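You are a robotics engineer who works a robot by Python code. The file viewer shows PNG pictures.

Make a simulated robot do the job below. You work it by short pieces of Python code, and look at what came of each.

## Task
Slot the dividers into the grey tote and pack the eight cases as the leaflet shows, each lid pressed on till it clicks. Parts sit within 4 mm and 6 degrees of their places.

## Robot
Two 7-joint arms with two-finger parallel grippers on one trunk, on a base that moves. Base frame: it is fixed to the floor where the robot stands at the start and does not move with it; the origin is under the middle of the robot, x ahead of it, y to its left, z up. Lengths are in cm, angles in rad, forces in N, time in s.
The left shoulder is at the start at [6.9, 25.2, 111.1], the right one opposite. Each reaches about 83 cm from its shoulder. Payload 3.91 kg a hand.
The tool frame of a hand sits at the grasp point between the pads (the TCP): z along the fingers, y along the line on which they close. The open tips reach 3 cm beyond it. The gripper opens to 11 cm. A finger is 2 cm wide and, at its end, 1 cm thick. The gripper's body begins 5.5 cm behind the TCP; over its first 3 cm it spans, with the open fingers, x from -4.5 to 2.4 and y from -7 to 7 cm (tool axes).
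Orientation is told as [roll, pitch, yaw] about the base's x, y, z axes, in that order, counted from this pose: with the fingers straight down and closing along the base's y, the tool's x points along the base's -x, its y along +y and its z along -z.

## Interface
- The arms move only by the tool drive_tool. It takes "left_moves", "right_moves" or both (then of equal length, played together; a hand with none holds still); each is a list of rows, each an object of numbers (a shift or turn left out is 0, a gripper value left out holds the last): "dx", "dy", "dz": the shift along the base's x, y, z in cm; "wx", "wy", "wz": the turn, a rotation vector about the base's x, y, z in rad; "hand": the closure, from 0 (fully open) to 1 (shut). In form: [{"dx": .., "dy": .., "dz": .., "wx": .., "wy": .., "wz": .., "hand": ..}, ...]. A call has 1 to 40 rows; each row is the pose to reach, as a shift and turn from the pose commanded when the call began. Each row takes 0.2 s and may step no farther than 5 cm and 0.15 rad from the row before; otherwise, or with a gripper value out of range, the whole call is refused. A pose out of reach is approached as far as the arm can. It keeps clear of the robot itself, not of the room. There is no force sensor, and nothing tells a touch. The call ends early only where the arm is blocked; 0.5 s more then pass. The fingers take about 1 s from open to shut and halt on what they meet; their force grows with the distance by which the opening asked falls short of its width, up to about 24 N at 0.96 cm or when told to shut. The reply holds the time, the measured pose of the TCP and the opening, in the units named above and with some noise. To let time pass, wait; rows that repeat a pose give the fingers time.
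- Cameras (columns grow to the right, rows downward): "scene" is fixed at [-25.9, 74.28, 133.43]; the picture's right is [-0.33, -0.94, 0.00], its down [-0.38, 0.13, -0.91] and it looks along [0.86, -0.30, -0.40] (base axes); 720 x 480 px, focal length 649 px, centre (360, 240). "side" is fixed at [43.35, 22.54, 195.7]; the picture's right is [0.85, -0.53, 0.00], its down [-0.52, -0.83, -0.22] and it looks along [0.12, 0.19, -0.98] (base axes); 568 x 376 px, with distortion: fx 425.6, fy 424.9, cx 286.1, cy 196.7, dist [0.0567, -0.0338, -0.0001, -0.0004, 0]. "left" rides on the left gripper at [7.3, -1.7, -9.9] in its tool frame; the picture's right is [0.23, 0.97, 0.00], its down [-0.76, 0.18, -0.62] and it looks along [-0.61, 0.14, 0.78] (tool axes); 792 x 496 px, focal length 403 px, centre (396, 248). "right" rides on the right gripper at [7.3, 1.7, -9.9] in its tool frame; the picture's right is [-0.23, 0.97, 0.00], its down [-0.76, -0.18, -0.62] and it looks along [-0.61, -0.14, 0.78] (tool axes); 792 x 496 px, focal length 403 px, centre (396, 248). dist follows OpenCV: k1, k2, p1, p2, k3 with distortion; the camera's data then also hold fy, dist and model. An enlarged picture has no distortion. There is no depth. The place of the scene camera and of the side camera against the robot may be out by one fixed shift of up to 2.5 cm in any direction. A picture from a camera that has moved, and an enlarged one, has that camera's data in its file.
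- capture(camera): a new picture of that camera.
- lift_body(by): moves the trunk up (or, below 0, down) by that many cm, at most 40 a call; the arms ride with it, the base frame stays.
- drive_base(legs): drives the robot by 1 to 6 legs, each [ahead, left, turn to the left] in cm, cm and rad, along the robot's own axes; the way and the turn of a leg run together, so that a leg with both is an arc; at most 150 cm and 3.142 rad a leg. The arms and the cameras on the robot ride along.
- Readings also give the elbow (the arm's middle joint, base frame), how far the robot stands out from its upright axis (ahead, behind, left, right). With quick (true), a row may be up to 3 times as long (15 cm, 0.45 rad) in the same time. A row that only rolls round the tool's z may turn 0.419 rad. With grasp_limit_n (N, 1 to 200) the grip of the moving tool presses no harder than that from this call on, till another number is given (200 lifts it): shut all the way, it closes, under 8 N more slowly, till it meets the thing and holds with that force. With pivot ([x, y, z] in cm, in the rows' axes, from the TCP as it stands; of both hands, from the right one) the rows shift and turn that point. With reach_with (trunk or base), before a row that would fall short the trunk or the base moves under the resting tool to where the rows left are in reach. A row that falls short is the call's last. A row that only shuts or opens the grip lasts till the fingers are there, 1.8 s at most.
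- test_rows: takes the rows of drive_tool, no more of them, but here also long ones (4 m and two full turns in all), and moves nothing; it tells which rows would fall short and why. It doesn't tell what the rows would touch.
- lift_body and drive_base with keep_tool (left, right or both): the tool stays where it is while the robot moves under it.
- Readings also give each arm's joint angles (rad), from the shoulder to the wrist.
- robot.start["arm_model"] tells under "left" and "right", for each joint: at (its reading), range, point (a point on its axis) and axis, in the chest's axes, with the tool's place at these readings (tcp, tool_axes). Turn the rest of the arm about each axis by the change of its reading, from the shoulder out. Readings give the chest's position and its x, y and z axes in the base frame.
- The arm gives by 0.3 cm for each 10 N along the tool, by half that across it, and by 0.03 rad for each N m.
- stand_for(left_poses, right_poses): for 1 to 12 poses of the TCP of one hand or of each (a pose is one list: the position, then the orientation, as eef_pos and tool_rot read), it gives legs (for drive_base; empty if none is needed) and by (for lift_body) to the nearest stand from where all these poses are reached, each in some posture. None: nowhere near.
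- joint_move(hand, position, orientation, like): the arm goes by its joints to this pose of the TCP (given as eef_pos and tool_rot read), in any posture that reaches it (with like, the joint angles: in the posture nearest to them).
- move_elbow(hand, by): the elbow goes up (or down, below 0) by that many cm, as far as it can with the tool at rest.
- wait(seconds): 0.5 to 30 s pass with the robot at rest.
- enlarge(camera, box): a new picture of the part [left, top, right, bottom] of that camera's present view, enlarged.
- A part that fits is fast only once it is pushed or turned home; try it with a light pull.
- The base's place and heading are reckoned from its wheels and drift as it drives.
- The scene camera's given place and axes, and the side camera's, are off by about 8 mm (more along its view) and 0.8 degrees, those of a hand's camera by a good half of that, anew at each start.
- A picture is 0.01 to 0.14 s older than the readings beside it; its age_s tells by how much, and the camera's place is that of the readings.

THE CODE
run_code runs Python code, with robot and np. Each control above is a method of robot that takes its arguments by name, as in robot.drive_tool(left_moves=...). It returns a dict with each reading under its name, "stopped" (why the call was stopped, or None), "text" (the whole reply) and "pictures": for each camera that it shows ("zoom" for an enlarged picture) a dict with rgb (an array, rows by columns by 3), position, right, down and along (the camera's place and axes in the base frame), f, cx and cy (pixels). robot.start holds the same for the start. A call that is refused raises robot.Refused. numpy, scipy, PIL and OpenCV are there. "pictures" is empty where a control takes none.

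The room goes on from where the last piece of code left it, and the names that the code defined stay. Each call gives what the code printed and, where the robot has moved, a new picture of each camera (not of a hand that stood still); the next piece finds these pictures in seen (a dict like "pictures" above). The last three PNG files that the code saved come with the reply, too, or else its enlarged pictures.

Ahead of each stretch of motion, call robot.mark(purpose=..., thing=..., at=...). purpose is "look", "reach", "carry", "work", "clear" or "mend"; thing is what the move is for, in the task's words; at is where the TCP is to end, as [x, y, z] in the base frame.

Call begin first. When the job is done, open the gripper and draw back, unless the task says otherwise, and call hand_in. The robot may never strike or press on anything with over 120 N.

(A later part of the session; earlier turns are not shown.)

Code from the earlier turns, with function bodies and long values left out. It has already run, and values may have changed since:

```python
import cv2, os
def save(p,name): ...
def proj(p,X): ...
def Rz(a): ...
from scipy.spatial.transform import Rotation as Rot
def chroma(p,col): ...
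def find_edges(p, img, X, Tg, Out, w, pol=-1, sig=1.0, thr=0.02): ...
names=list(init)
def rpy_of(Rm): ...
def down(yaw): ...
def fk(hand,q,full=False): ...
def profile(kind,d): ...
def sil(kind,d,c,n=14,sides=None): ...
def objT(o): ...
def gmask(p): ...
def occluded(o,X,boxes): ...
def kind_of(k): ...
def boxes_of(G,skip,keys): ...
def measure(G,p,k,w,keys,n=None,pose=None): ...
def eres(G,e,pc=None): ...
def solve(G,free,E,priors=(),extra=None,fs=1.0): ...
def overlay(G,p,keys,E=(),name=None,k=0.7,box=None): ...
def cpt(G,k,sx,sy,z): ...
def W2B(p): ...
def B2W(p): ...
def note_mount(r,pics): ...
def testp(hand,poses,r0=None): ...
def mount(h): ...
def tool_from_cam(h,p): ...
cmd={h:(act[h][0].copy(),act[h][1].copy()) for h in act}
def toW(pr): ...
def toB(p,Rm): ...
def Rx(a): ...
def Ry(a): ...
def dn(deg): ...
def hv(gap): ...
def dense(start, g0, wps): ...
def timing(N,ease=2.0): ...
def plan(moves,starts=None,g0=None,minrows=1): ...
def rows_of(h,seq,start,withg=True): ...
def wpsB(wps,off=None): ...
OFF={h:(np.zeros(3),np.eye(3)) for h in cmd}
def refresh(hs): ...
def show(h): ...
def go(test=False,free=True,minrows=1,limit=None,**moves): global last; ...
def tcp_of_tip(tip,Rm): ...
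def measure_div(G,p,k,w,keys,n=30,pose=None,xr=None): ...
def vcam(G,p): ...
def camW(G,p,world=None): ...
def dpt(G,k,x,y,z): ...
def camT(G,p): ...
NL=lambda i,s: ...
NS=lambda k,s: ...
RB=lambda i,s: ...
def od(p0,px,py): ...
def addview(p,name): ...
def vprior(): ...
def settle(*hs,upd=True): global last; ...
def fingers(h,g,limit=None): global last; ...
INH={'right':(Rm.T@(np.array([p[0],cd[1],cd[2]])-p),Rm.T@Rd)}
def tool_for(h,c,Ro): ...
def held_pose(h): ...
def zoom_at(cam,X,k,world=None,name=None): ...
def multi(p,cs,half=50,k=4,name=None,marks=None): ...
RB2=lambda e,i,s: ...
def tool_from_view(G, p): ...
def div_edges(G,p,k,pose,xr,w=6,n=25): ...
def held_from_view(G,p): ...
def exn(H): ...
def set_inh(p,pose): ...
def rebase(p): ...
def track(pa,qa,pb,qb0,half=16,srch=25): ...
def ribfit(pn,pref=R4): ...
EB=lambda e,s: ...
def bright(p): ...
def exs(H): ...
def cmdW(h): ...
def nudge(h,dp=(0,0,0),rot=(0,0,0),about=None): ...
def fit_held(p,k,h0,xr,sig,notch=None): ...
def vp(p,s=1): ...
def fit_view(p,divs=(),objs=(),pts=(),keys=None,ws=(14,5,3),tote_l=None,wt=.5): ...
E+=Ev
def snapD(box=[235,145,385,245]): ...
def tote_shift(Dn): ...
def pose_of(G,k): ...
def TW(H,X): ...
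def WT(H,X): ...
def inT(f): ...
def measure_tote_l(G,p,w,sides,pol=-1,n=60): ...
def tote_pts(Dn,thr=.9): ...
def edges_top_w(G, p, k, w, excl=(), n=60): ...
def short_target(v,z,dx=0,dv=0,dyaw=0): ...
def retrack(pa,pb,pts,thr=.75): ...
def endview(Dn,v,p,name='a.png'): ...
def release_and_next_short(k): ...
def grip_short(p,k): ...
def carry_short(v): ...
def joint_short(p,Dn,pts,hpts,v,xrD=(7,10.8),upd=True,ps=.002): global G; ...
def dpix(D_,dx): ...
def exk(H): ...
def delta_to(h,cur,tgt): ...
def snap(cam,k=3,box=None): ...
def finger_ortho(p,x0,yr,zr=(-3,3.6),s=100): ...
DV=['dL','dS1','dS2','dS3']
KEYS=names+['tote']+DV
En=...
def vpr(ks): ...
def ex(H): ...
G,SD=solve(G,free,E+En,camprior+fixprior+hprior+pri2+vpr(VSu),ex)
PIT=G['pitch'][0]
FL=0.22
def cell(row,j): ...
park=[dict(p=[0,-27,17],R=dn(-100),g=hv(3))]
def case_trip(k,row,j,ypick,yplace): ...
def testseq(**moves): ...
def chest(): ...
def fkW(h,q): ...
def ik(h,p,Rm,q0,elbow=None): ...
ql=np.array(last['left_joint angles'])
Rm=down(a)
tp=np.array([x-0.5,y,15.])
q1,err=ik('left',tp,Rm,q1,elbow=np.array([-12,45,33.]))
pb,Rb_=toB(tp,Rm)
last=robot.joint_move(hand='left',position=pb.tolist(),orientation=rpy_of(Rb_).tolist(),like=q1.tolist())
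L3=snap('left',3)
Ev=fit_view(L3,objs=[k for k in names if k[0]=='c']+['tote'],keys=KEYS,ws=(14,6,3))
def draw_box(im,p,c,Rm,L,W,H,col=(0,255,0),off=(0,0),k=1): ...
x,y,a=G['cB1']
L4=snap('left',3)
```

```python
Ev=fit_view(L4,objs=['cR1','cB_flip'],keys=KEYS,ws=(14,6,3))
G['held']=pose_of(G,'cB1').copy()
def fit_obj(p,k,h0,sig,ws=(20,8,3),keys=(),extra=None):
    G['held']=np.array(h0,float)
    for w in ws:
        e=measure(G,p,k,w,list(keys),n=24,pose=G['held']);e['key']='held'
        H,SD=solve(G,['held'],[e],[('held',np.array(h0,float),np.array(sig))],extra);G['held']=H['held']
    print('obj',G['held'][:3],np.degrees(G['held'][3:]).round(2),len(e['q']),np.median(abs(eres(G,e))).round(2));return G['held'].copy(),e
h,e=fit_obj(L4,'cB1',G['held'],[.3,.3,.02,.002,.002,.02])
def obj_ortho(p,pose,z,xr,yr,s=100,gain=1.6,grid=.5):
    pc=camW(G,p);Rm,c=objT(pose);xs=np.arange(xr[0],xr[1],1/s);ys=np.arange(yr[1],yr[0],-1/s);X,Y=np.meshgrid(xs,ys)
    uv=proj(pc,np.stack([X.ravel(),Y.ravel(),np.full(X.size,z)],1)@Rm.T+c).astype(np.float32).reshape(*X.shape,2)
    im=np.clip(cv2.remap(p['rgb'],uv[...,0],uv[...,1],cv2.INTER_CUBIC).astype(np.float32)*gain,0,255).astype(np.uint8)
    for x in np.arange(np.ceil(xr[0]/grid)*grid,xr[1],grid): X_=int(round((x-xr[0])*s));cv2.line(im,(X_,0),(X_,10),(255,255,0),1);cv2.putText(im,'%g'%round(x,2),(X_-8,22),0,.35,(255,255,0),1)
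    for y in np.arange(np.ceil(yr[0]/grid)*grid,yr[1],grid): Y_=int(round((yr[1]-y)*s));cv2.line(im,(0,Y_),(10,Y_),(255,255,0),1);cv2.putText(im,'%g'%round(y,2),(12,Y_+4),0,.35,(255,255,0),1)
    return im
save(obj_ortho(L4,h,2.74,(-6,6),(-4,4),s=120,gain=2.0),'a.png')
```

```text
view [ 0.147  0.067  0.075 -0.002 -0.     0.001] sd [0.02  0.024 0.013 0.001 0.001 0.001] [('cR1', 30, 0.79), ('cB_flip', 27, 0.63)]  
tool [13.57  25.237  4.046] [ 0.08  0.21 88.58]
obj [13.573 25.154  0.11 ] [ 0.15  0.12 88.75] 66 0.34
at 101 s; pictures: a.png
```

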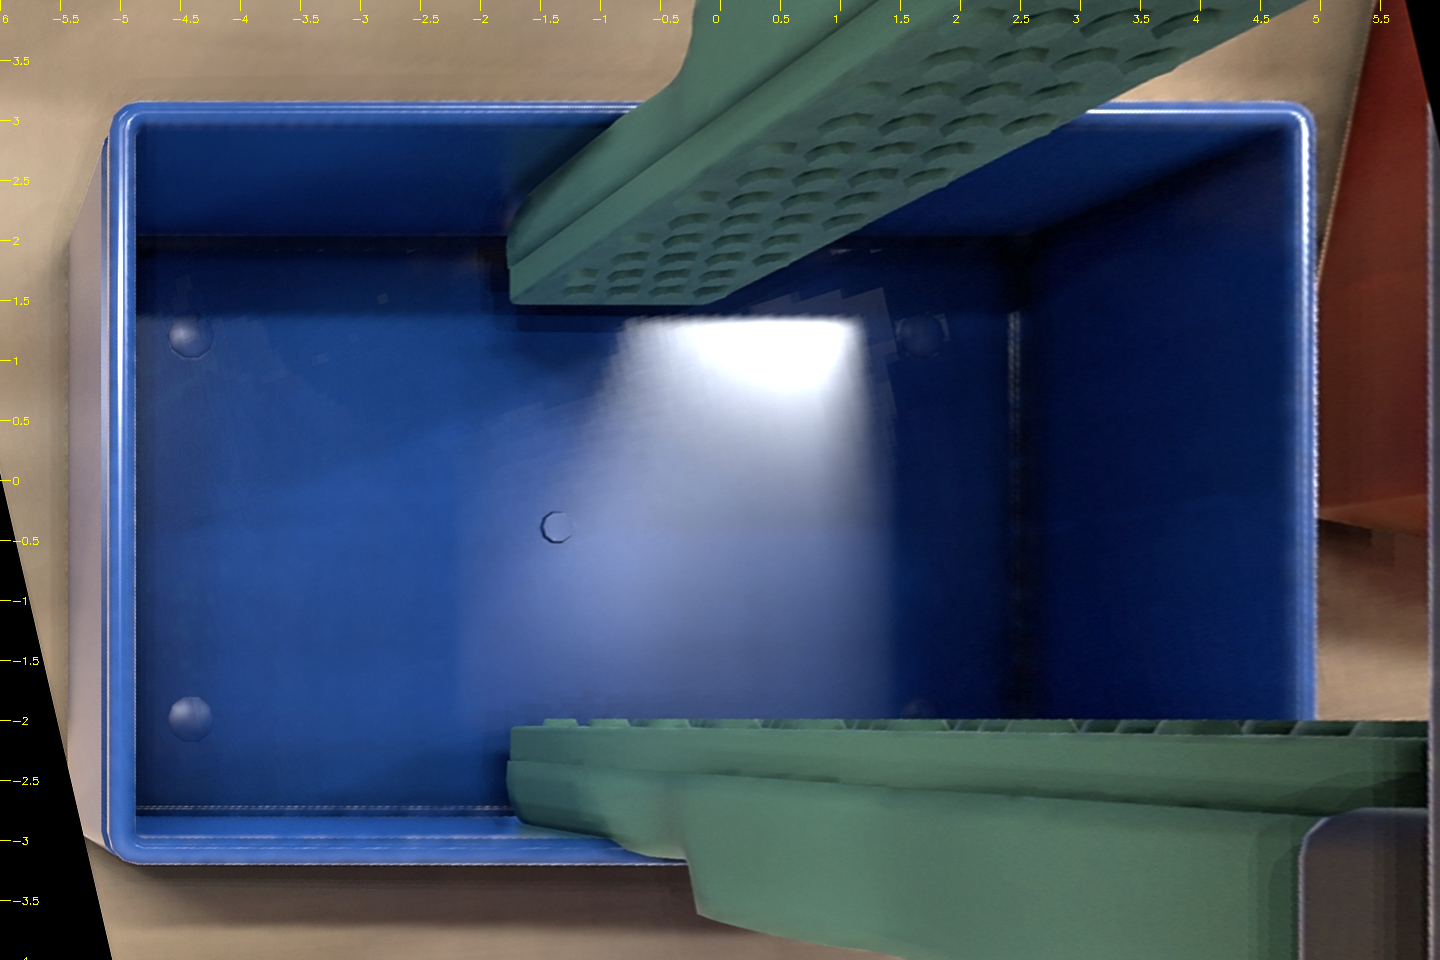

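```python
G['dim_rim']=np.array([10.08,6.42,2.74]);WALL=0.2
_kind0=kind_of
def kind_of(k): return 'rim' if k.startswith('rim') else ('top' if k.startswith('top') else _kind0(k))
def rim_edges(G,p,col,pose,w,keys=(),n=24,key='held',r=.07,dimk='rim',wall=WALL):
    d=G['dim_'+dimk];Rm,c=objT(pose);pc=camW(G,p);cl=(pc['position']-c)@Rm;out=[]
    for ax,sg in[(0,1),(1,1),(0,-1),(1,-1)]:
        inner=sg*cl[ax]>d[ax]/2-.1
        cy=d[ax]/2-(wall-r if inner else r);v=np.array([sg*cl[ax]-cy,cl[2]-(d[2]-r)]);v/=np.linalg.norm(v);nn=np.array([v[1],-v[0]])*(-1 if inner else 1)
        oth=d[1-ax];Ds=np.zeros((n,12));Ds[:,ax]=sg*.5;Ds[:,1-ax]=np.linspace(-.5+.55/oth,.5-.55/oth,n);Ds[:,2]=1
        Ds[:,3+ax]=sg*(cy+r*nn[0]-d[ax]/2);Ds[:,5]=-r+r*nn[1];Ds[:,7-ax]=1;Ds[:,9+ax]=sg
        X=(Ds[:,:3]*d+Ds[:,3:6])@Rm.T+c;fr=(X-pc['position'])@pc['along']>3;Ds=Ds[fr];X=X[fr]
        if len(X)==0: continue
        ww=min(w,8) if inner else w
        ok,q,nrm=find_edges(pc,chroma(p,'l' if inner else col),X,Ds[:,6:9]@Rm.T,Ds[:,9:12]@Rm.T,ww,pol=1 if inner else -1,sig=1.2,thr=.025)
        m=gmask(p);qi=np.clip(q.round().astype(int),0,[m.shape[1]-1,m.shape[0]-1]);ok&=m[qi[:,1],qi[:,0]]==0
        if keys: ok&=~occluded(pc['position'],X,boxes_of(G,None,keys))
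        if ok.sum()>2: out.append(dict(p=p,k=dimk,key=key,Ds=Ds[ok],q=q[ok],n=nrm[ok],side=(ax,sg,inner)))
    return out
def fit_rim(p,col,h0,sig,ws=(20,8,4,3),keys=(),dims=False,quiet=False,**kw):
    G['held']=np.array(h0,float)
    for w in ws:
        Eh=rim_edges(G,p,col,G['held'],w,keys,**kw)
        dk='dim_'+kw.get('dimk','rim')
        H,SD=solve(G,['held']+([dk] if dims else []),Eh,[('held',np.array(h0,float),np.array(sig))]+([(dk,G[dk].copy(),np.array([.2,.2,.001]))] if dims else []),fs=1.5);G['held']=H['held']
        if dims: G[dk]=H[dk]
    if not quiet: print('rim',G['held'][:3],np.degrees(G['held'][3:]).round(2),G[dk],[(e['side'],len(e['q']),np.median(eres(G,e)).round(1)) for e in Eh])
    return G['held'].copy(),Eh
h0=pose_of(G,'cB1').copy();h0[:2]=h[:2]
h,Eh=fit_rim(L4,'b',h0,[.3,.3,.001,.001,.001,.02],dims=True)
_=fit_rim(L4,'r',pose_of(G,'cR1'),[.3,.3,.001,.001,.001,.02])
_=fit_rim(L3,'b',pose_of(G,'cB1'),[.3,.3,.001,.001,.001,.02]);_=fit_rim(L3,'r',pose_of(G,'cR2'),[.3,.3,.001,.001,.001,.02])
set_inh(L4,h);print(INH['left'])
G['cB1_0']=G['cB1'].copy()
def place_case_hover(h,row,j,yaw,pre=None,z=5.0):
    p,Rm=cmdW(h);c=cell(row,j);t,Rr=INH[h]
    # of the two ways round, take the one with the wanted hand yaw
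    cands=[tool_for(h,[c[0],c[1],z],Rz(G['tote'][2]+a)) for a in(0,np.pi)]
    pt,Rt=min(cands,key=lambda x:Rot.from_matrix(x[1]@dn(yaw).T).magnitude())
    w=(pre if pre is not None else [dict(p=p+[0,0,pt[2]-p[2]+1.2],v=2.2,b=1.6)])+[dict(p=pt+[0,0,1.2],R=Rt,b=1.0),dict(p=pt,v=1.2)]
    return w,pt
rebase(L4);OFF['left']=(OFF['left'][0],np.eye(3))
w,pt=place_case_hover('left','B',0,0)
robot.mark(purpose='carry',thing='blue case',at=W2B(pt-[0,0,4.8]).tolist())
if testseq(left=w+[dict(p=pt-[0,0,4.8])]):
    go(left=w);settle('left',upd=False)
    L5=snap('left',3);addview(L5,'L5');overlay(dict(G,cB1=held_from_view(G,L5)),L5,['cB1','tote']+DV,name='a.png')
```

```text
rim [13.566 25.209  0.   ] [ 0.02  0.01 88.72] [10.169  6.453  2.74 ] [((0, 1, np.False_), 20, np.float64(-0.2)), ((1, 1, np.False_), 13, np.float64(0.0)), ((0, -1, np.True_), 24, np.float64(-0.0)), ((1, -1, np.False_), 11, np.float64(0.0))]
rim [22.989 23.969 -0.   ] [ 0.11  0.05 94.06] [10.169  6.453  2.74 ] [((0, 1, np.False_), 24, np.float64(-0.0)), ((1, 1, np.True_), 20, np.float64(0.3)), ((1, -1, np.False_), 5, np.float64(1.7))]
rim [13.542 25.17  -0.   ] [ 0.01  0.05 88.63] [10.169  6.453  2.74 ] [((0, 1, np.False_), 24, np.float64(0.3)), ((1, 1, np.False_), 24, np.float64(-0.2)), ((0, -1, np.True_), 6, np.float64(0.8)), ((1, -1, np.False_), 22, np.float64(-0.0))]
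rim [11.497 38.366 -0.   ] [-0.01  0.31 77.05] [10.169  6.453  2.74 ] [((0, 1, np.False_), 24, np.float64(1.4)), ((1, 1, np.False_), 24, np.float64(0.4)), ((0, -1, np.True_), 22, np.float64(0.8)), ((1, -1, np.True_), 24, np.float64(0.0))]
(array([ 0.013, -0.003,  4.046]), array([[-1.   ,  0.002,  0.004],
       [ 0.002,  1.   ,  0.001],
       [-0.004,  0.001, -1.   ]]))
every row is in reach
rows 17 t 105.1 chest [19.43, 20.79, 123.64]
left act W [ 6.053 12.245  8.912] rpy [ 0.24  0.08 -0.33] act-cmd [-0.049  0.001  0.077] [ 0.18 -0.12 -0.  ] gap 4.01 q [1.592, 0.609, -1.529, 1.838, -1.77, 1.539, -1.88]
left act W [ 6.049 12.239  8.913] rpy [ 0.24  0.07 -0.31] act-cmd [-0.053 -0.005  0.078] [ 0.19 -0.13  0.02] gap 4.01 q [1.592, 0.609, -1.529, 1.838, -1.772, 1.539, -1.878]
at 106 s; pictures: scene, left, side, a.png
```

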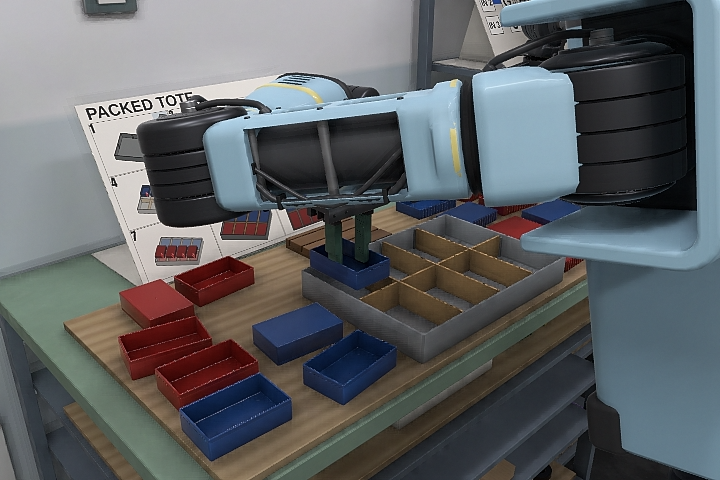

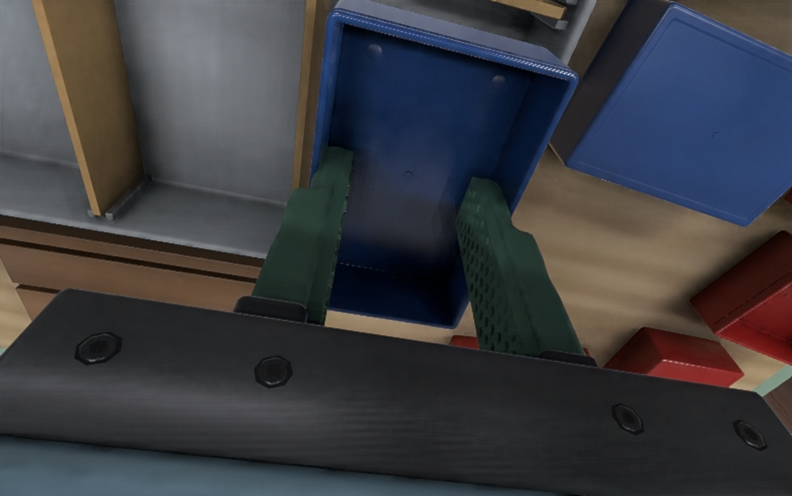

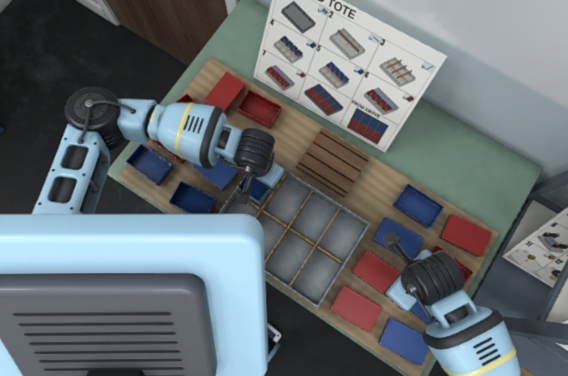

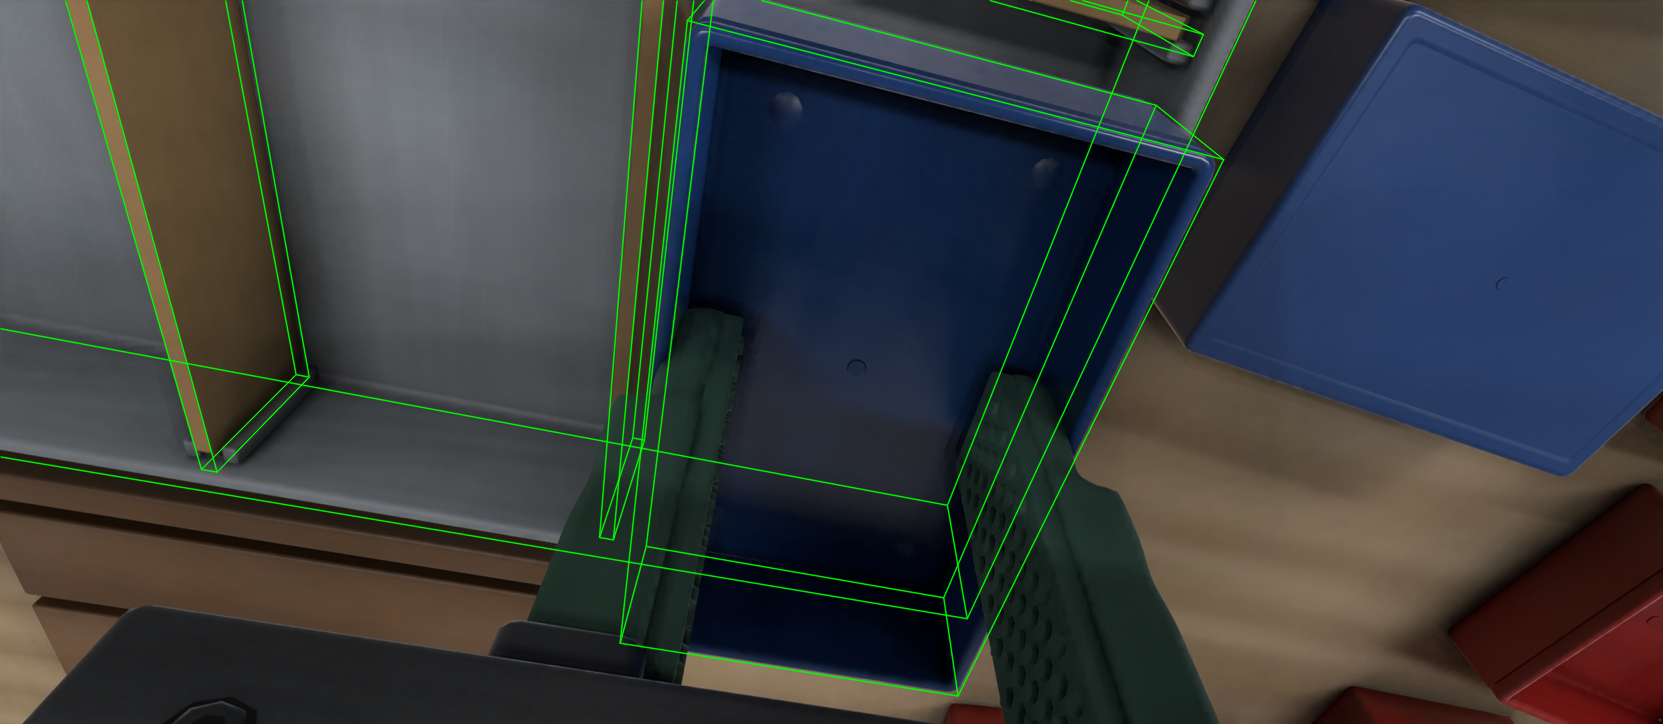

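```python
def tote_edges(G,p,w,occ=(),n=80):
    pc=camW(G,p);bs=[]
    for pose,d in occ:
        Rm,c=objT(pose);bs.append((Rm,c,np.array([-d[0]/2-.25,-d[1]/2-.25,-.05]),np.array([d[0]/2+.25,d[1]/2+.25,d[2]+.05])))
    Ev=[]
    for k in DV: Ev+=edges_top_w(G,p,k,w,n=n)
    e=measure(G,p,'tote',w,[],n=n)
    if e: Ev.append(e)
    out=[]
    for e in Ev:
        d=G['dim_'+kind_of(e['k'])];Rm,c=objT(pose_of(G,e['k']));X=(e['Ds'][:,:3]*d+e['Ds'][:,3:6])@Rm.T+c
        ok=~occluded(pc['position'],X,bs) if bs else np.ones(len(X),bool)
        if ok.sum()>2: out.append(dict(e,Ds=e['Ds'][ok],q=e['q'][ok],n=e['n'][ok]))
    return out
def reg(p,heldk=None,ws=(16,6,3),quiet=False,objs=()):
    for w in ws:
        occ=[(held_from_view(G,p),G['dim_'+heldk])] if heldk else []
        Ev=[dict(e,wt=.5) for e in tote_edges(G,p,w,occ)]
        H,SD=solve(G,[p['vk']],Ev,vp(p));G[p['vk']]=H[p['vk']]
    pt,Rt=tool_from_view(G,p)
    if not quiet: print('reg',G[p['vk']],'sd',SD[p['vk']],[(e['k'],len(e['q']),round(float(np.median(eres(G,e))),1)) for e in Ev],'\ntool',pt,np.degrees(rpy_of(Rt)).round(2))
    return Ev
Ev=reg(L5,'case')
h,Eh=fit_rim(L5,'b',held_from_view(G,L5),[.1,.1,.03,.003,.003,.01],ws=(8,4));set_inh(L5,h)
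print('off cell',h[:3]-cell('B',0))
rebase(L5)
c=cell('B',0);pt,Rt=tool_for('left',[c[0],c[1],FL-.08],Rz(G['tote'][2]))
go(left=[dict(p=pt+[0,0,1.2],R=Rt,v=2,b=.3),dict(p=pt,v=.7)])
robot.mark(purpose='clear',thing='blue case',at=W2B(pt+[0,0,5]).tolist())
go(left=[dict(p=pt+[0,0,.1],g=hv(3.0))],minrows=2);settle('left',upd=False)
L6=snap('left',3);addview(L6,'L6');Ev=reg(L6)
h,Eh=fit_rim(L6,'b',np.r_[c[0],c[1],FL,0,0,G['tote'][2]],[.2,.2,.05,.001,.001,.01],keys=DV+['tote'])
print('off cell',h[:3]-c)
overlay(dict(G,cB1=h),L6,['cB1','tote']+DV,Ev+Eh,name='a.png');
```

```text
reg [ 0.131 -0.017 -0.027 -0.     0.001  0.001] sd [0.019 0.016 0.013 0.001 0.001 0.001] [('dL', 4, 0.2), ('dS1', 24, 0.2), ('dS1', 26, 0.0), ('dS2', 28, -0.3), ('dS2', 28, -0.3), ('tote', 32, -0.1)] 
tool [ 6.173 12.223  8.88 ] [ 0.23  0.11 -0.27]
rim [ 6.139 12.234  4.827] [ 0.21  0.16 -0.11] [10.169  6.453  2.74 ] [((0, 1, np.False_), 20, np.float64(0.1)), ((1, 1, np.False_), 13, np.float64(-0.1)), ((0, -1, np.True_), 24, np.float64(0.0)), ((1, -1, np.False_), 11, np.float64(-0.1))]
off cell [0.119 0.082 4.607]
rows 6 t 107.3 chest [19.4, 20.78, 123.65]
left act W [ 5.796 12.081  4.317] rpy [-0.03  0.21 -0.28] act-cmd [-0.177 -0.096  0.169] [0.12 0.16 0.12] gap 4.01 q [1.518, 0.597, -1.569, 1.799, -1.848, 1.466, -1.89]
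rows 2 t 108.1 chest [19.41, 20.8, 123.64]
left act W [ 5.824 12.185  4.103] rpy [-0.27 -0.05 -0.33] act-cmd [-0.148  0.008 -0.145] [-0.12 -0.1   0.07] gap 3.01 q [1.517, 0.6, -1.569, 1.803, -1.854, 1.459, -1.89]
left act W [ 5.825 12.18   4.103] rpy [-0.3  -0.06 -0.33] act-cmd [-0.147  0.003 -0.145] [-0.14 -0.1   0.07] gap 3.01 q [1.517, 0.6, -1.569, 1.803, -1.854, 1.459, -1.888]
reg [-0.    -0.021  0.111  0.    -0.001  0.001] sd [0.08  0.019 0.01  0.002 0.001 0.001] [('dS1', 32, -0.2), ('dS1', 34, -0.2), ('tote', 17, 0.1)] 
tool [ 5.827 12.171  4.218] [-0.28 -0.09 -0.25]
rim [ 5.808 12.153  0.287] [ 0.01  0.15 -0.09] [10.169  6.453  2.74 ] [((0, 1, np.False_), 16, np.float64(0.4)), ((1, 1, np.False_), 11, np.float64(-0.3)), ((0, -1, np.True_), 24, np.float64(0.1)), ((1, -1, np.False_), 13, np.float64(-0.3))]
off cell [-0.212  0.001  0.067]
at 109 s; pictures: scene, left, side, a.png
```

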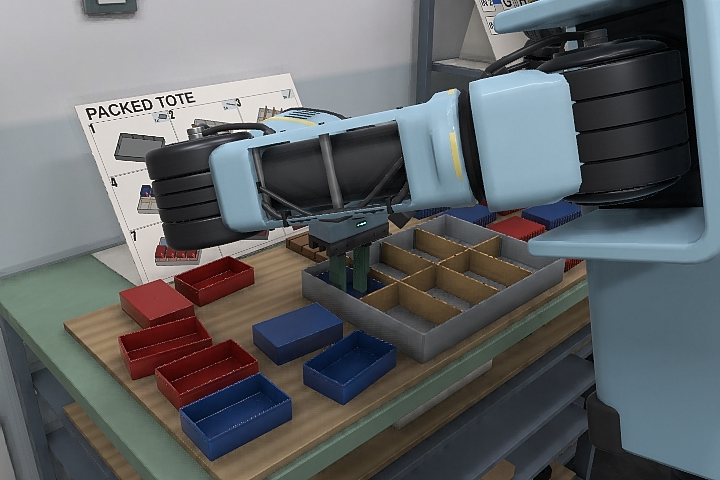

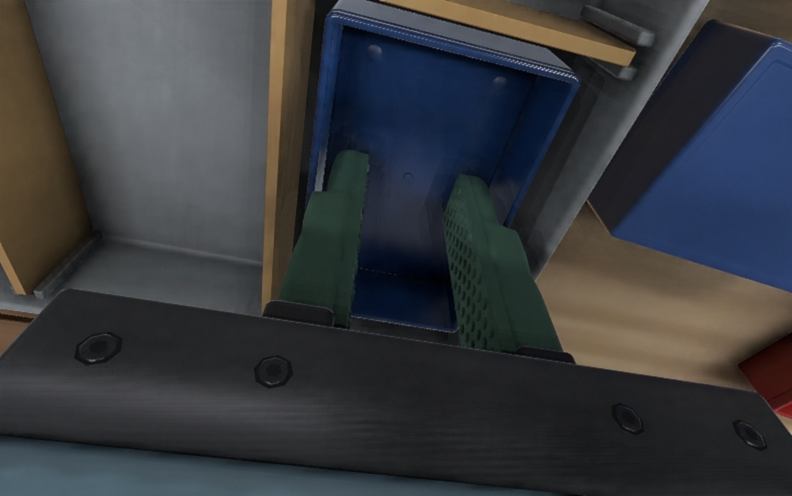

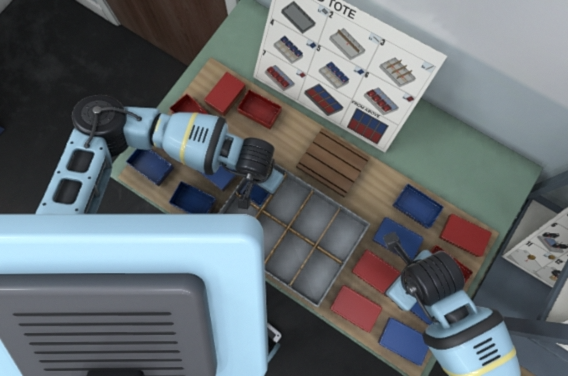

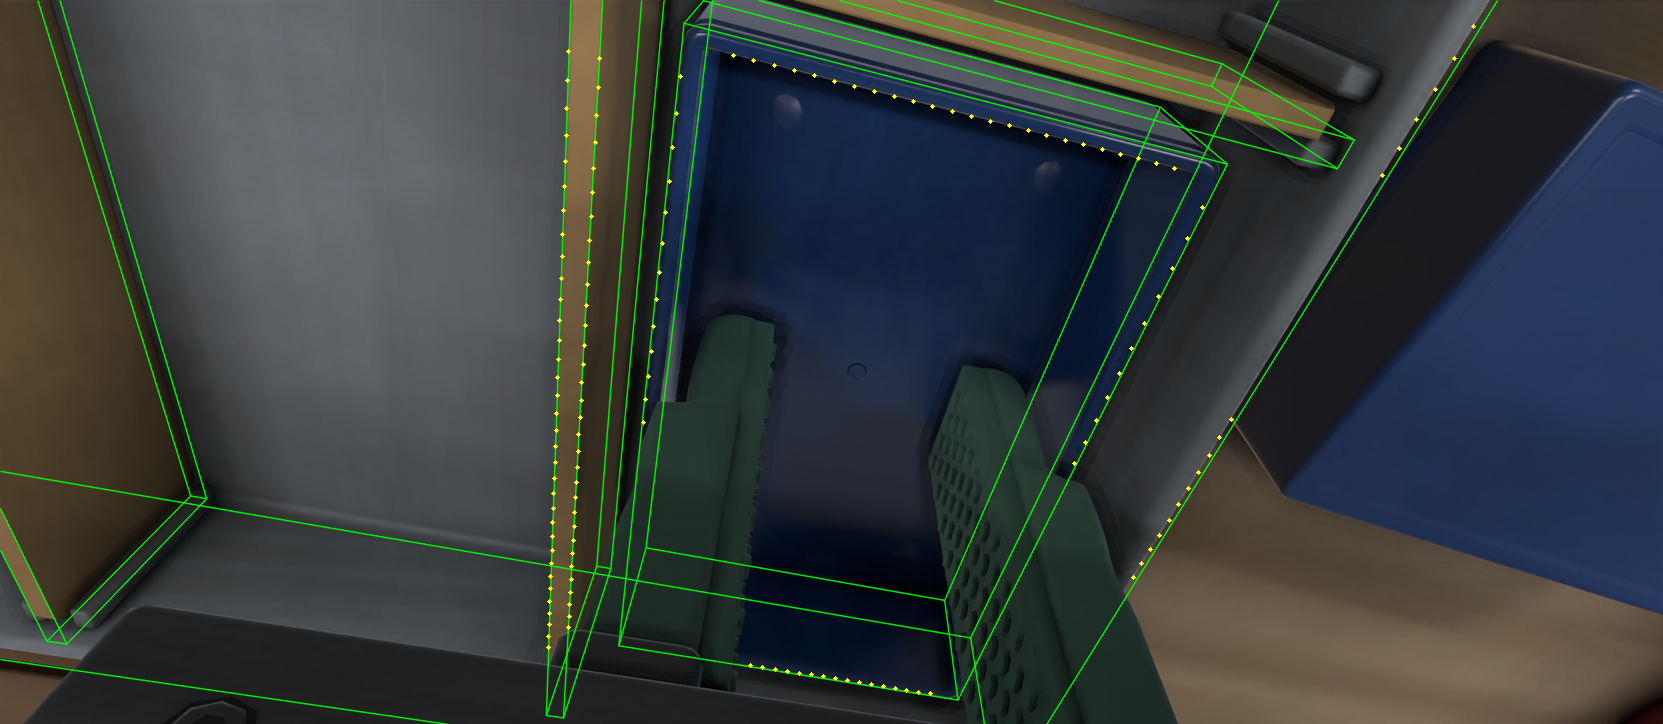

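```python
FL=0.29
def reg(p,heldk=None,ws=(32,12,5,3),quiet=False,occ0=()):
    for w in ws:
        occ=([(held_from_view(G,p),G['dim_'+heldk])] if heldk else [])+list(occ0)
        Ev=[dict(e,wt=.5) for e in tote_edges(G,p,w,occ)]
        H,SD=solve(G,[p['vk']],Ev,vp(p),fs=max(1,w/8));G[p['vk']]=H[p['vk']]
    pt,Rt=tool_from_view(G,p)
    if not quiet: print('reg',G[p['vk']],'sd',SD[p['vk']],[(e['k'],len(e['q']),round(float(np.median(eres(G,e))),1)) for e in Ev],'\ntool',pt,np.degrees(rpy_of(Rt)).round(2))
    return Ev
Ev=reg(L6)
h,Eh=fit_rim(L6,'b',np.r_[c[0],c[1],FL,0,0,G['tote'][2]],[.2,.2,.05,.001,.001,.01],keys=DV+['tote'])
print('off cell',h[:3]-cell('B',0))
CASE={('B',0):h.copy()}
for e in E+En:
    if e['k']=='cB1': e['key']='cB1_0'
G['cB1']=h.copy()
overlay(G,L6,['cB1','tote']+DV,Ev+Eh,name='a.png',k=.5);
```

```text
reg [-0.15  -0.02   0.113  0.    -0.     0.001] sd [0.012 0.011 0.009 0.001 0.001 0.001] [('dL', 10, 0.1), ('dS1', 33, -0.2), ('dS1', 34, -0.2), ('dS2', 3, -0.0), ('tote', 17, 0.2)] 
tool [ 5.674 12.172  4.217] [-0.28 -0.07 -0.25]
rim [ 5.653 12.153  0.286] [ 0.01  0.16 -0.09] [10.169  6.453  2.74 ] [((0, 1, np.False_), 16, np.float64(0.4)), ((1, 1, np.False_), 11, np.float64(-0.3)), ((0, -1, np.True_), 24, np.float64(0.1)), ((1, -1, np.False_), 13, np.float64(-0.3))]
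off cell [-0.367  0.002 -0.004]
at 109 s; pictures: a.png
```

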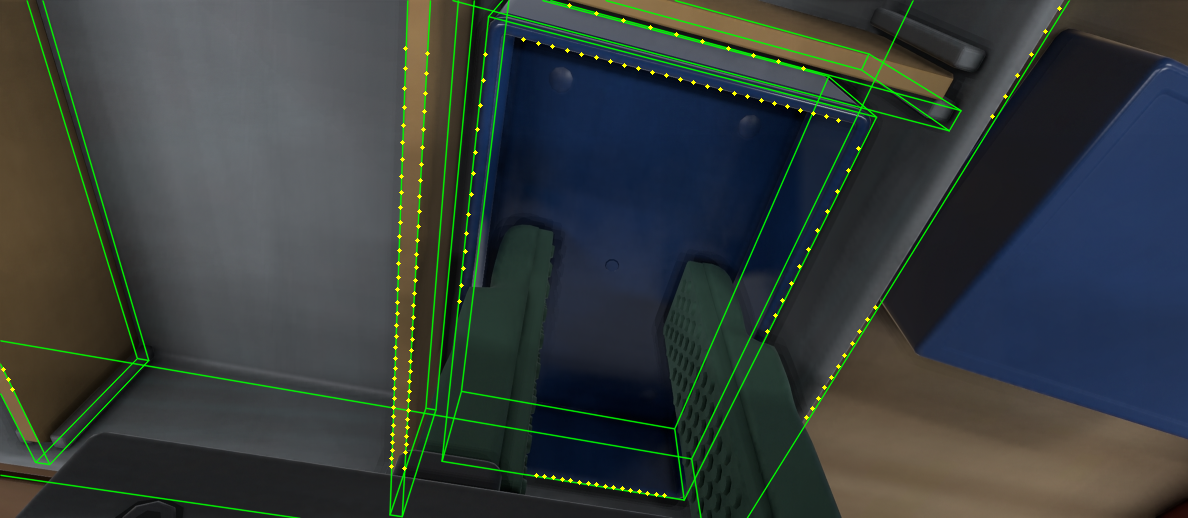

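```python
zs=zoom_at('scene',cell('B',0)+[0,0,3],6);zd=zoom_at('side',cell('B',0)+[0,0,3],6)
save(np.hstack([overlay(G,bright(zs),['cB1','dL'],k=1),cv2.resize(overlay(G,bright(zd),['cB1','dL'],k=1),(725,480))]),'a.png')
Ev5=tote_edges(G,L5,3,[(held_from_view(G,L5),G['dim_case'])]);overlay(G,bright(L5),['tote']+DV,[],name=None)
L5b=dict(L5,rgb=bright(L5)['rgb']);save(np.hstack([overlay(G,L5b,['tote']+DV,[dict(e,p=L5b) for e in Ev5],k=1.2,box=[1400,0,1900,400]),overlay(G,L5b,['tote']+DV,[dict(e,p=L5b) for e in Ev5],k=1.2,box=[100,500,700,900])]),'b.png')
L6b=dict(L6,rgb=bright(L6)['rgb']);save(np.hstack([overlay(G,L6b,['tote']+DV,k=1.2,box=[1550,0,2050,400]),overlay(G,L6b,['tote']+DV,k=1.2,box=[0,630,600,1030])]),'c.png')
```

```text
at 109 s; pictures: a.png, b.png, c.png
```

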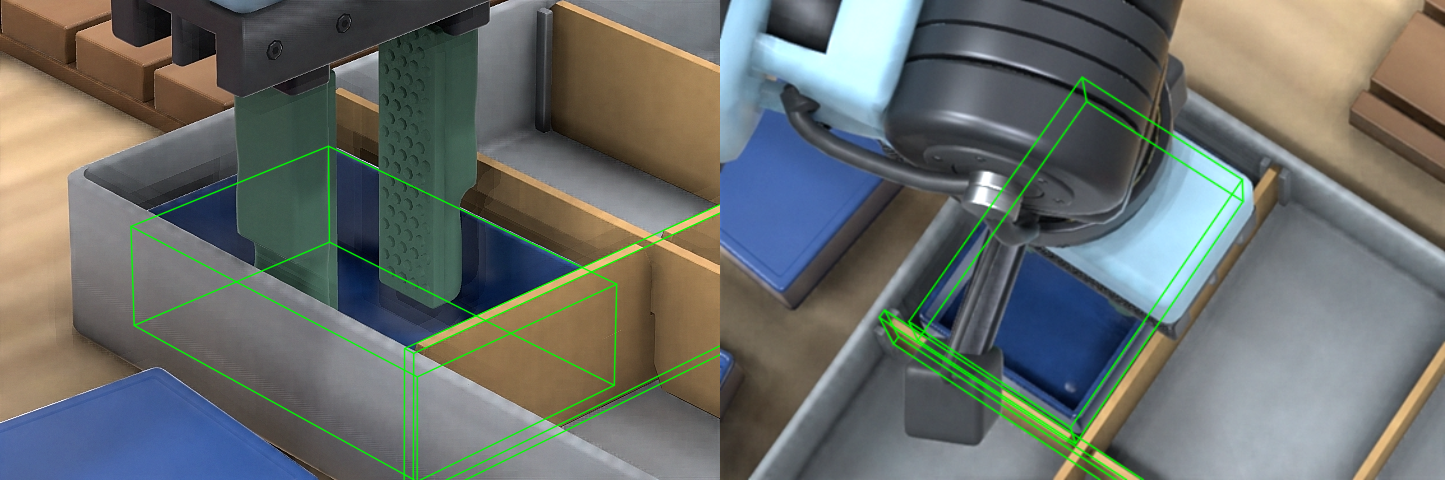

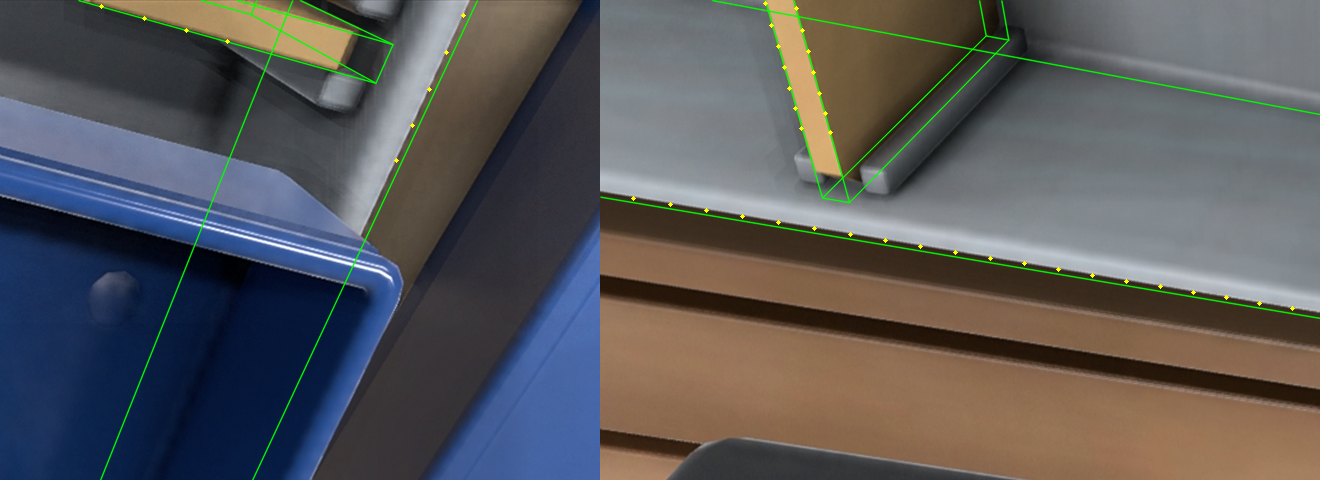

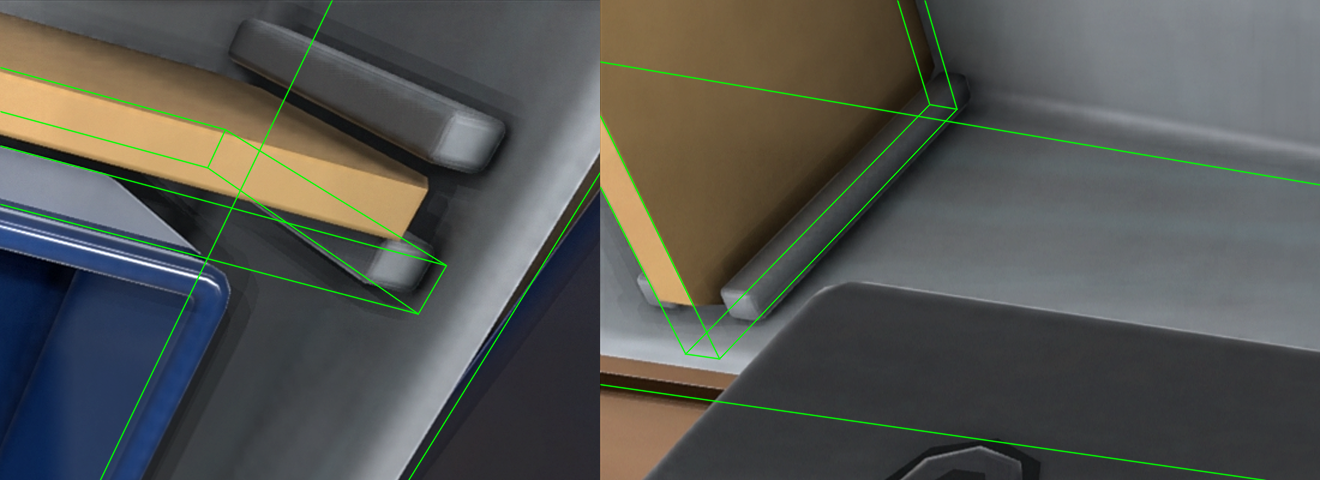

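```python
def chroma(p,col):
    key='c2_'+col
    if key not in p:
        a=p['rgb'].astype(np.float32);r,g,b=a[...,0],a[...,1],a[...,2];s=r+g+b+20
        p[key]={'r':lambda:np.clip((r-g)/s*3-.45,0,None),'b':lambda:np.clip((b-r)/s*3-.12,0,None),'w':lambda:np.clip((np.minimum(r,g)-b)/s*6,0,None),'l':lambda:np.log(s)}[col]()
    return p[key]
G['v_L6']=np.zeros(6);Ev=reg(L6)
c=cell('B',0)
h,Eh=fit_rim(L6,'b',np.r_[c[0],c[1],FL,0,0,G['tote'][2]],[.2,.2,.05,.001,.001,.01],keys=DV+['tote'])
print('off cell',h[:3]-c);CASE[('B',0)]=h.copy();G['cB1']=h.copy()
overlay(G,L6,['cB1','tote']+DV,Ev+Eh,name='a.png',k=.5);
```

```text
reg [-0.151 -0.021  0.112  0.    -0.     0.001] sd [0.012 0.011 0.009 0.001 0.001 0.001] [('dL', 11, -0.0), ('dS1', 33, -0.1), ('dS1', 34, -0.1), ('dS2', 3, -0.0), ('tote', 17, 0.3)] 
tool [ 5.673 12.171  4.216] [-0.29 -0.07 -0.25]
rim [ 5.654 12.154  0.283] [ 0.01  0.15 -0.09] [10.169  6.453  2.74 ] [((0, 1, np.False_), 16, np.float64(0.4)), ((1, 1, np.False_), 11, np.float64(-0.3)), ((0, -1, np.True_), 24, np.float64(0.1)), ((1, -1, np.False_), 13, np.float64(-0.3))]
off cell [-0.366  0.002 -0.007]
at 109 s; pictures: a.png
```

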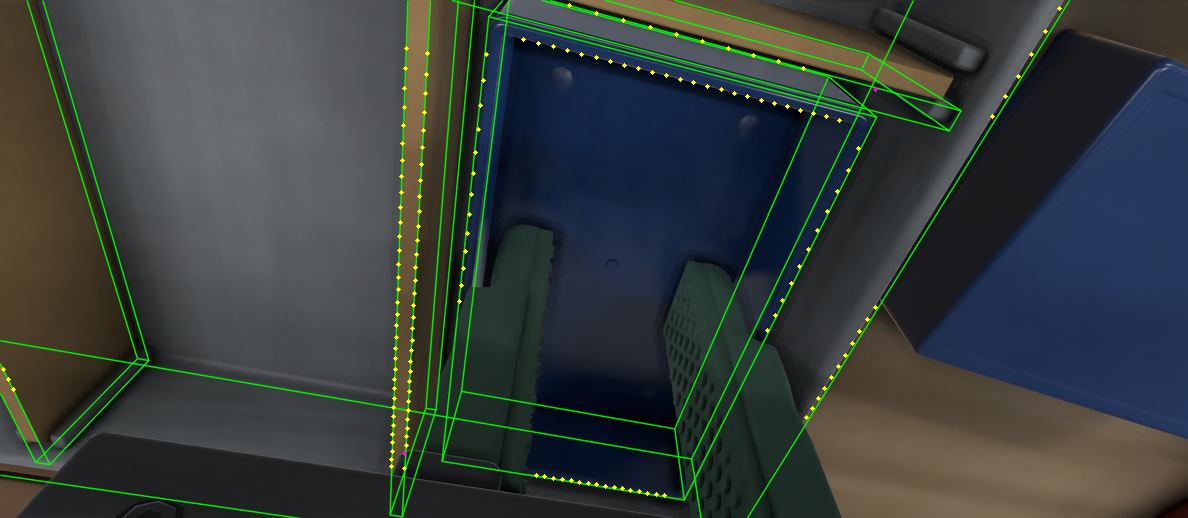

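```python
def edges_top_w(G,p,k,w,excl=(),n=60):
    d=G['dim_'+kind_of(k)];Rm,c=objT(pose_of(G,k));pc=camW(G,p);cl=(pc['position']-c)@Rm
    ts=np.linspace(-d[0]/2+1,d[0]/2-1,n)
    ts=ts[np.abs((ts+PIT/2)%PIT-PIT/2)>1.0] if k=='dL' else ts[abs(ts)>.8]
    out=[]
    for sg in(1,-1):
        vis=sg*cl[1]>d[1]/2-.1
        if vis and (w>6 or sg*cl[1]<d[1]/2+.7): continue
        Ds=np.array([[t/d[0],sg*.5,1,0,0,0,1,0,0,0,sg,0] for t in ts],float);X=(Ds[:,:3]*d)@Rm.T+c
        fr=(X-pc['position'])@pc['along']>3;Ds=Ds[fr];X=X[fr]
        if len(X)==0: continue
        ok,q,nn=find_edges(pc,chroma(p,'l' if vis else 'w'),X,Ds[:,6:9]@Rm.T,Ds[:,9:12]@Rm.T,w,pol=-1,sig=1.2,thr=.015 if vis else .04)
        m=gmask(p);qi=np.clip(q.round().astype(int),0,[m.shape[1]-1,m.shape[0]-1]);ok&=m[qi[:,1],qi[:,0]]==0
        if ok.sum()>2: out.append(dict(p=p,k=k,Ds=Ds[ok],q=q[ok],n=nn[ok]))
    return out
def reg(p,heldk=None,ws=(60,20,5,3),quiet=False,occ0=()):
    for w in ws:
        occ=([(held_from_view(G,p),G['dim_'+heldk])] if heldk else [])+list(occ0)
        Ev=[dict(e,wt=.5) for e in tote_edges(G,p,w,occ) if w<30 or e['k']!='tote']
        if not Ev: continue
        H,SD=solve(G,[p['vk']],Ev,vp(p),fs=max(1,w/5));G[p['vk']]=H[p['vk']]
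    pt,Rt=tool_from_view(G,p)
    if not quiet: print('reg',G[p['vk']],'sd',SD[p['vk']],[(e['k'],len(e['q']),round(float(np.median(eres(G,e))),1)) for e in Ev],'\ntool',pt,np.degrees(rpy_of(Rt)).round(2))
    return Ev
G['v_L6']=np.zeros(6);Ev=reg(L6)
h,Eh=fit_rim(L6,'b',np.r_[c[0],c[1],FL,0,0,G['tote'][2]],[.2,.2,.05,.001,.001,.01],keys=DV+['tote'])
print('off cell',h[:3]-c);CASE[('B',0)]=h.copy();G['cB1']=h.copy()
overlay(G,L6,['cB1','tote']+DV,Ev+Eh,name='a.png',k=.5)
for p in(L3,L4,L5,L6): print('true',tool_from_view(G,p)[0],'eef',B2W(p['eef'][0]),'cam',toW(tool_from_cam('left',p))[0],'cmd',B2W(p['cmd'][0]))
```

```text
reg [ 0.194 -0.023  0.107  0.    -0.001  0.001] sd [0.013 0.019 0.01  0.002 0.001 0.001] [('dL', 10, -1.2), ('dL', 13, -1.0), ('dS1', 33, -0.0), ('dS1', 35, -0.1), ('tote', 17, 0.2)] 
tool [ 6.027 12.169  4.219] [-0.28 -0.12 -0.27]
rim [ 6.01  12.151  0.287] [ 0.    0.12 -0.11] [10.169  6.453  2.74 ] [((0, 1, np.False_), 16, np.float64(0.3)), ((1, 1, np.False_), 11, np.float64(-0.2)), ((0, -1, np.True_), 24, np.float64(0.1)), ((1, -1, np.False_), 13, np.float64(-0.3))]
off cell [-0.01  -0.    -0.003]
true [13.043 25.024 15.131] eef [13.024 25.18  15.024] cam [13.011 25.135 14.984] cmd [13.098 25.228 15.   ]
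true [13.57  25.237  4.046] eef [13.653 25.417  3.884] cam [13.43  25.188  3.982] cmd [13.625 25.331  3.835]
true [ 6.173 12.223  8.88 ] eef [ 6.072 12.289  8.854] cam [ 6.049 12.239  8.913] cmd [ 6.103 12.244  8.835]
true [ 6.027 12.169  4.219] eef [ 6.033 12.087  4.234] cam [ 5.825 12.18   4.103] cmd [ 5.972 12.177  4.248]
at 109 s; pictures: a.png
```

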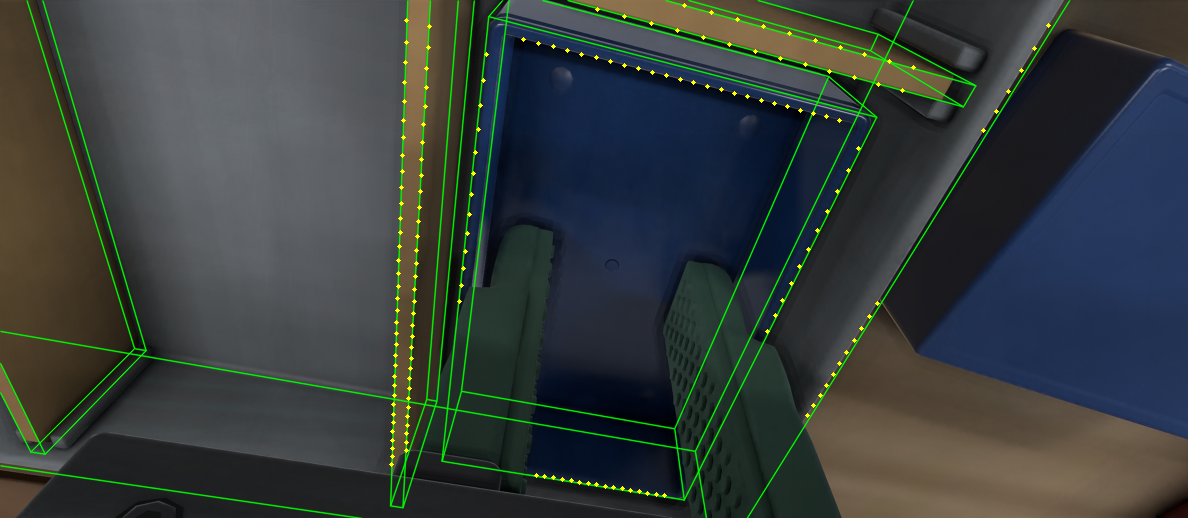

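```python
OFFD={'left':(Rz(G['w1'][2])@np.array([0,.07,-.06]),np.eye(3)),'right':(Rz(G['w1'][2])@np.array([.03,.08,0.02]),np.eye(3))}
VN=[0]
def look(h,k=3,box=None,wait=True):
    global last
    if wait: last=robot.wait(seconds=0.5);refresh([h])
    p=snap(h,k,box);VN[0]+=1;addview(p,'n%d'%VN[0])
    cam=toW(tool_from_cam(h,p))[0];est=(cam+B2W(p['eef'][0]))/2;cm=B2W(cmd[h][0]-OFFD[h][0])
    if np.linalg.norm(cm-est)<.3: est=(est+cm)/2
    G[p['vk']][:3]=est-cam;p['v0']=G[p['vk']].copy();return p
def vp(p,s=1): return [(p['vk'],p.get('v0',np.zeros(6)),np.array([.07]*3+[.0018]*3)*s)]
def retire(k):
    G[k+'_0']=G[k].copy()
    for e in E+En:
        if e['k']==k: e['key']=k+'_0'
def fetch_case(h,k,yaw=None):
    OFF[h]=OFFD[h];x,y,a=G[k];p,Rm=cmdW(h);Rt=down(a if yaw is None else yaw)
    robot.mark(purpose='reach',thing=('blue' if k[1]=='B' else 'red')+' case',at=W2B([x,y,3.95]).tolist())
    w=[dict(p=[p[0],p[1],max(9.6,p[2])],g=hv(3.0),v=2.6,b=1.5),dict(p=[x,y,8.6],R=Rt,g=hv(3.0),b=2),dict(p=[x,y,3.95],v=2.0)]
    if p[2]>9.6: w=w[1:]
    if not testseq(**{h:w}): return None
    go(**{h:w});fingers(h,hv(4.45))
    pv=look(h,box=[100,0,700,345])
    h0=np.r_[tool_from_view(G,pv)[0][:2],0,0,0,a]
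    hp_,Eh=fit_rim(pv,k[1].lower(),h0,[.3,.3,.08,.002,.002,.02]);set_inh(pv,hp_);print('in hand',INH[h][0],'gap',pv['gap']);retire(k)
    return pv
def put_case(h,k,row,j,yaw,pre=None,**other):
    OFF[h]=OFFD[h];w,pt=place_case_hover(h,row,j,yaw,pre=pre,z=4.9);pe=pt-[0,0,4.9-FL+.05]
    w[-1]=dict(p=pe+[0,0,1.0],v=2.0,b=.3);w.append(dict(p=pe,v=.8))
    robot.mark(purpose='carry',thing=('blue' if k[1]=='B' else 'red')+' case',at=W2B(pe).tolist())
    if not testseq(**{h:w},**other): return None
    go(**{h:w},**other)
    robot.mark(purpose='clear',thing=('blue' if k[1]=='B' else 'red')+' case',at=W2B(pe+[0,0,5]).tolist())
    fingers(h,hv(3.0))
    return check_case(h,k,row,j)
def check_case(h,k,row,j):
    pv=look(h);Ev=reg(pv);c=cell(row,j)
    hp_,Eh=fit_rim(pv,k[1].lower(),np.r_[c[0],c[1],FL,0,0,G['tote'][2]],[.2,.2,.03,.001,.001,.01],keys=DV+['tote'],ws=(30,12,5,3))
    print('off cell',hp_[:3]-c,np.degrees(hp_[5]-G['tote'][2]).round(2));CASE[(row,j)]=hp_.copy();G[k]=hp_.copy()
    overlay(G,pv,[k,'tote']+DV,Ev+Eh,name='a.png',k=.5);return pv
pv=fetch_case('left','cB3')
if pv is not None and abs(pv['gap']-4.0)<.1: pv=put_case('left','cB3','B',1,0)
```

```text
every row is in reach
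rows 18 t 112.7 chest [19.31, 20.78, 123.52]
left act W [-7.375 24.306  3.82 ] rpy [-0.13 -0.08 97.02] act-cmd [-0.106 -0.027 -0.07 ] [ 0.09 -0.11  0.01] gap 3.01 q [1.325, 1.105, -1.511, 2.349, -2.004, 1.457, -0.147]
left act W [-7.371 24.315  3.82 ] rpy [-0.12 -0.07 97.02] act-cmd [-0.102 -0.019 -0.07 ] [ 0.09 -0.11  0.01] gap 4.01 q [1.325, 1.105, -1.511, 2.349, -2.004, 1.457, -0.147]
rim [-7.264 24.339 -0.109] [-0.02  0.08 97.02] [10.169  6.453  2.74 ] [((0, 1, np.False_), 20, np.float64(-0.1)), ((1, 1, np.False_), 14, np.float64(0.0)), ((0, -1, np.True_), 24, np.float64(0.0)), ((1, -1, np.False_), 11, np.float64(0.0))]
in hand [-0.051  0.002  4.003] gap 4.01
every row is in reach
rows 21 t 122.7 chest [19.38, 20.77, 123.64]
left act W [5.815 4.28  4.361] rpy [-0.26 -0.27 -0.23] act-cmd [-0.117  0.143  0.178] [-0.16 -0.12 -0.03] gap 4.01 q [1.534, 0.38, -1.59, 1.677, -1.848, 1.473, -1.794]
left act W [5.84  4.174 3.995] rpy [-0.19 -0.12 -0.29] act-cmd [-0.092  0.038 -0.188] [-0.09  0.03 -0.09] gap 2.98 q [1.532, 0.379, -1.592, 1.676, -1.85, 1.471, -1.794]
reg [ 0.123  0.085  0.128  0.001 -0.     0.001] sd [0.012 0.01  0.007 0.001 0.001 0.   ] [('dL', 17, -1.2), ('dL', 21, -0.9), ('dS1', 22, -0.2), ('dS1', 19, -0.2), ('dS2', 34, -0.0), ('dS2', 35, -0.1), ('tote', 10, 0.1)] 
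tool [5.971 4.272 4.145] [-0.12 -0.13 -0.24]
rim [6.026 4.254 0.275] [ 0.    0.08 -0.25] [10.169  6.453  2.74 ] [((0, 1, np.False_), 16, np.float64(0.2)), ((1, 1, np.False_), 11, np.float64(-0.3)), ((0, -1, np.True_), 24, np.float64(0.0)), ((1, -1, np.False_), 12, np.float64(-0.1))]
off cell [ 0.033  0.193 -0.015] -0.06
at 124 s; pictures: scene, left, side, a.png
```

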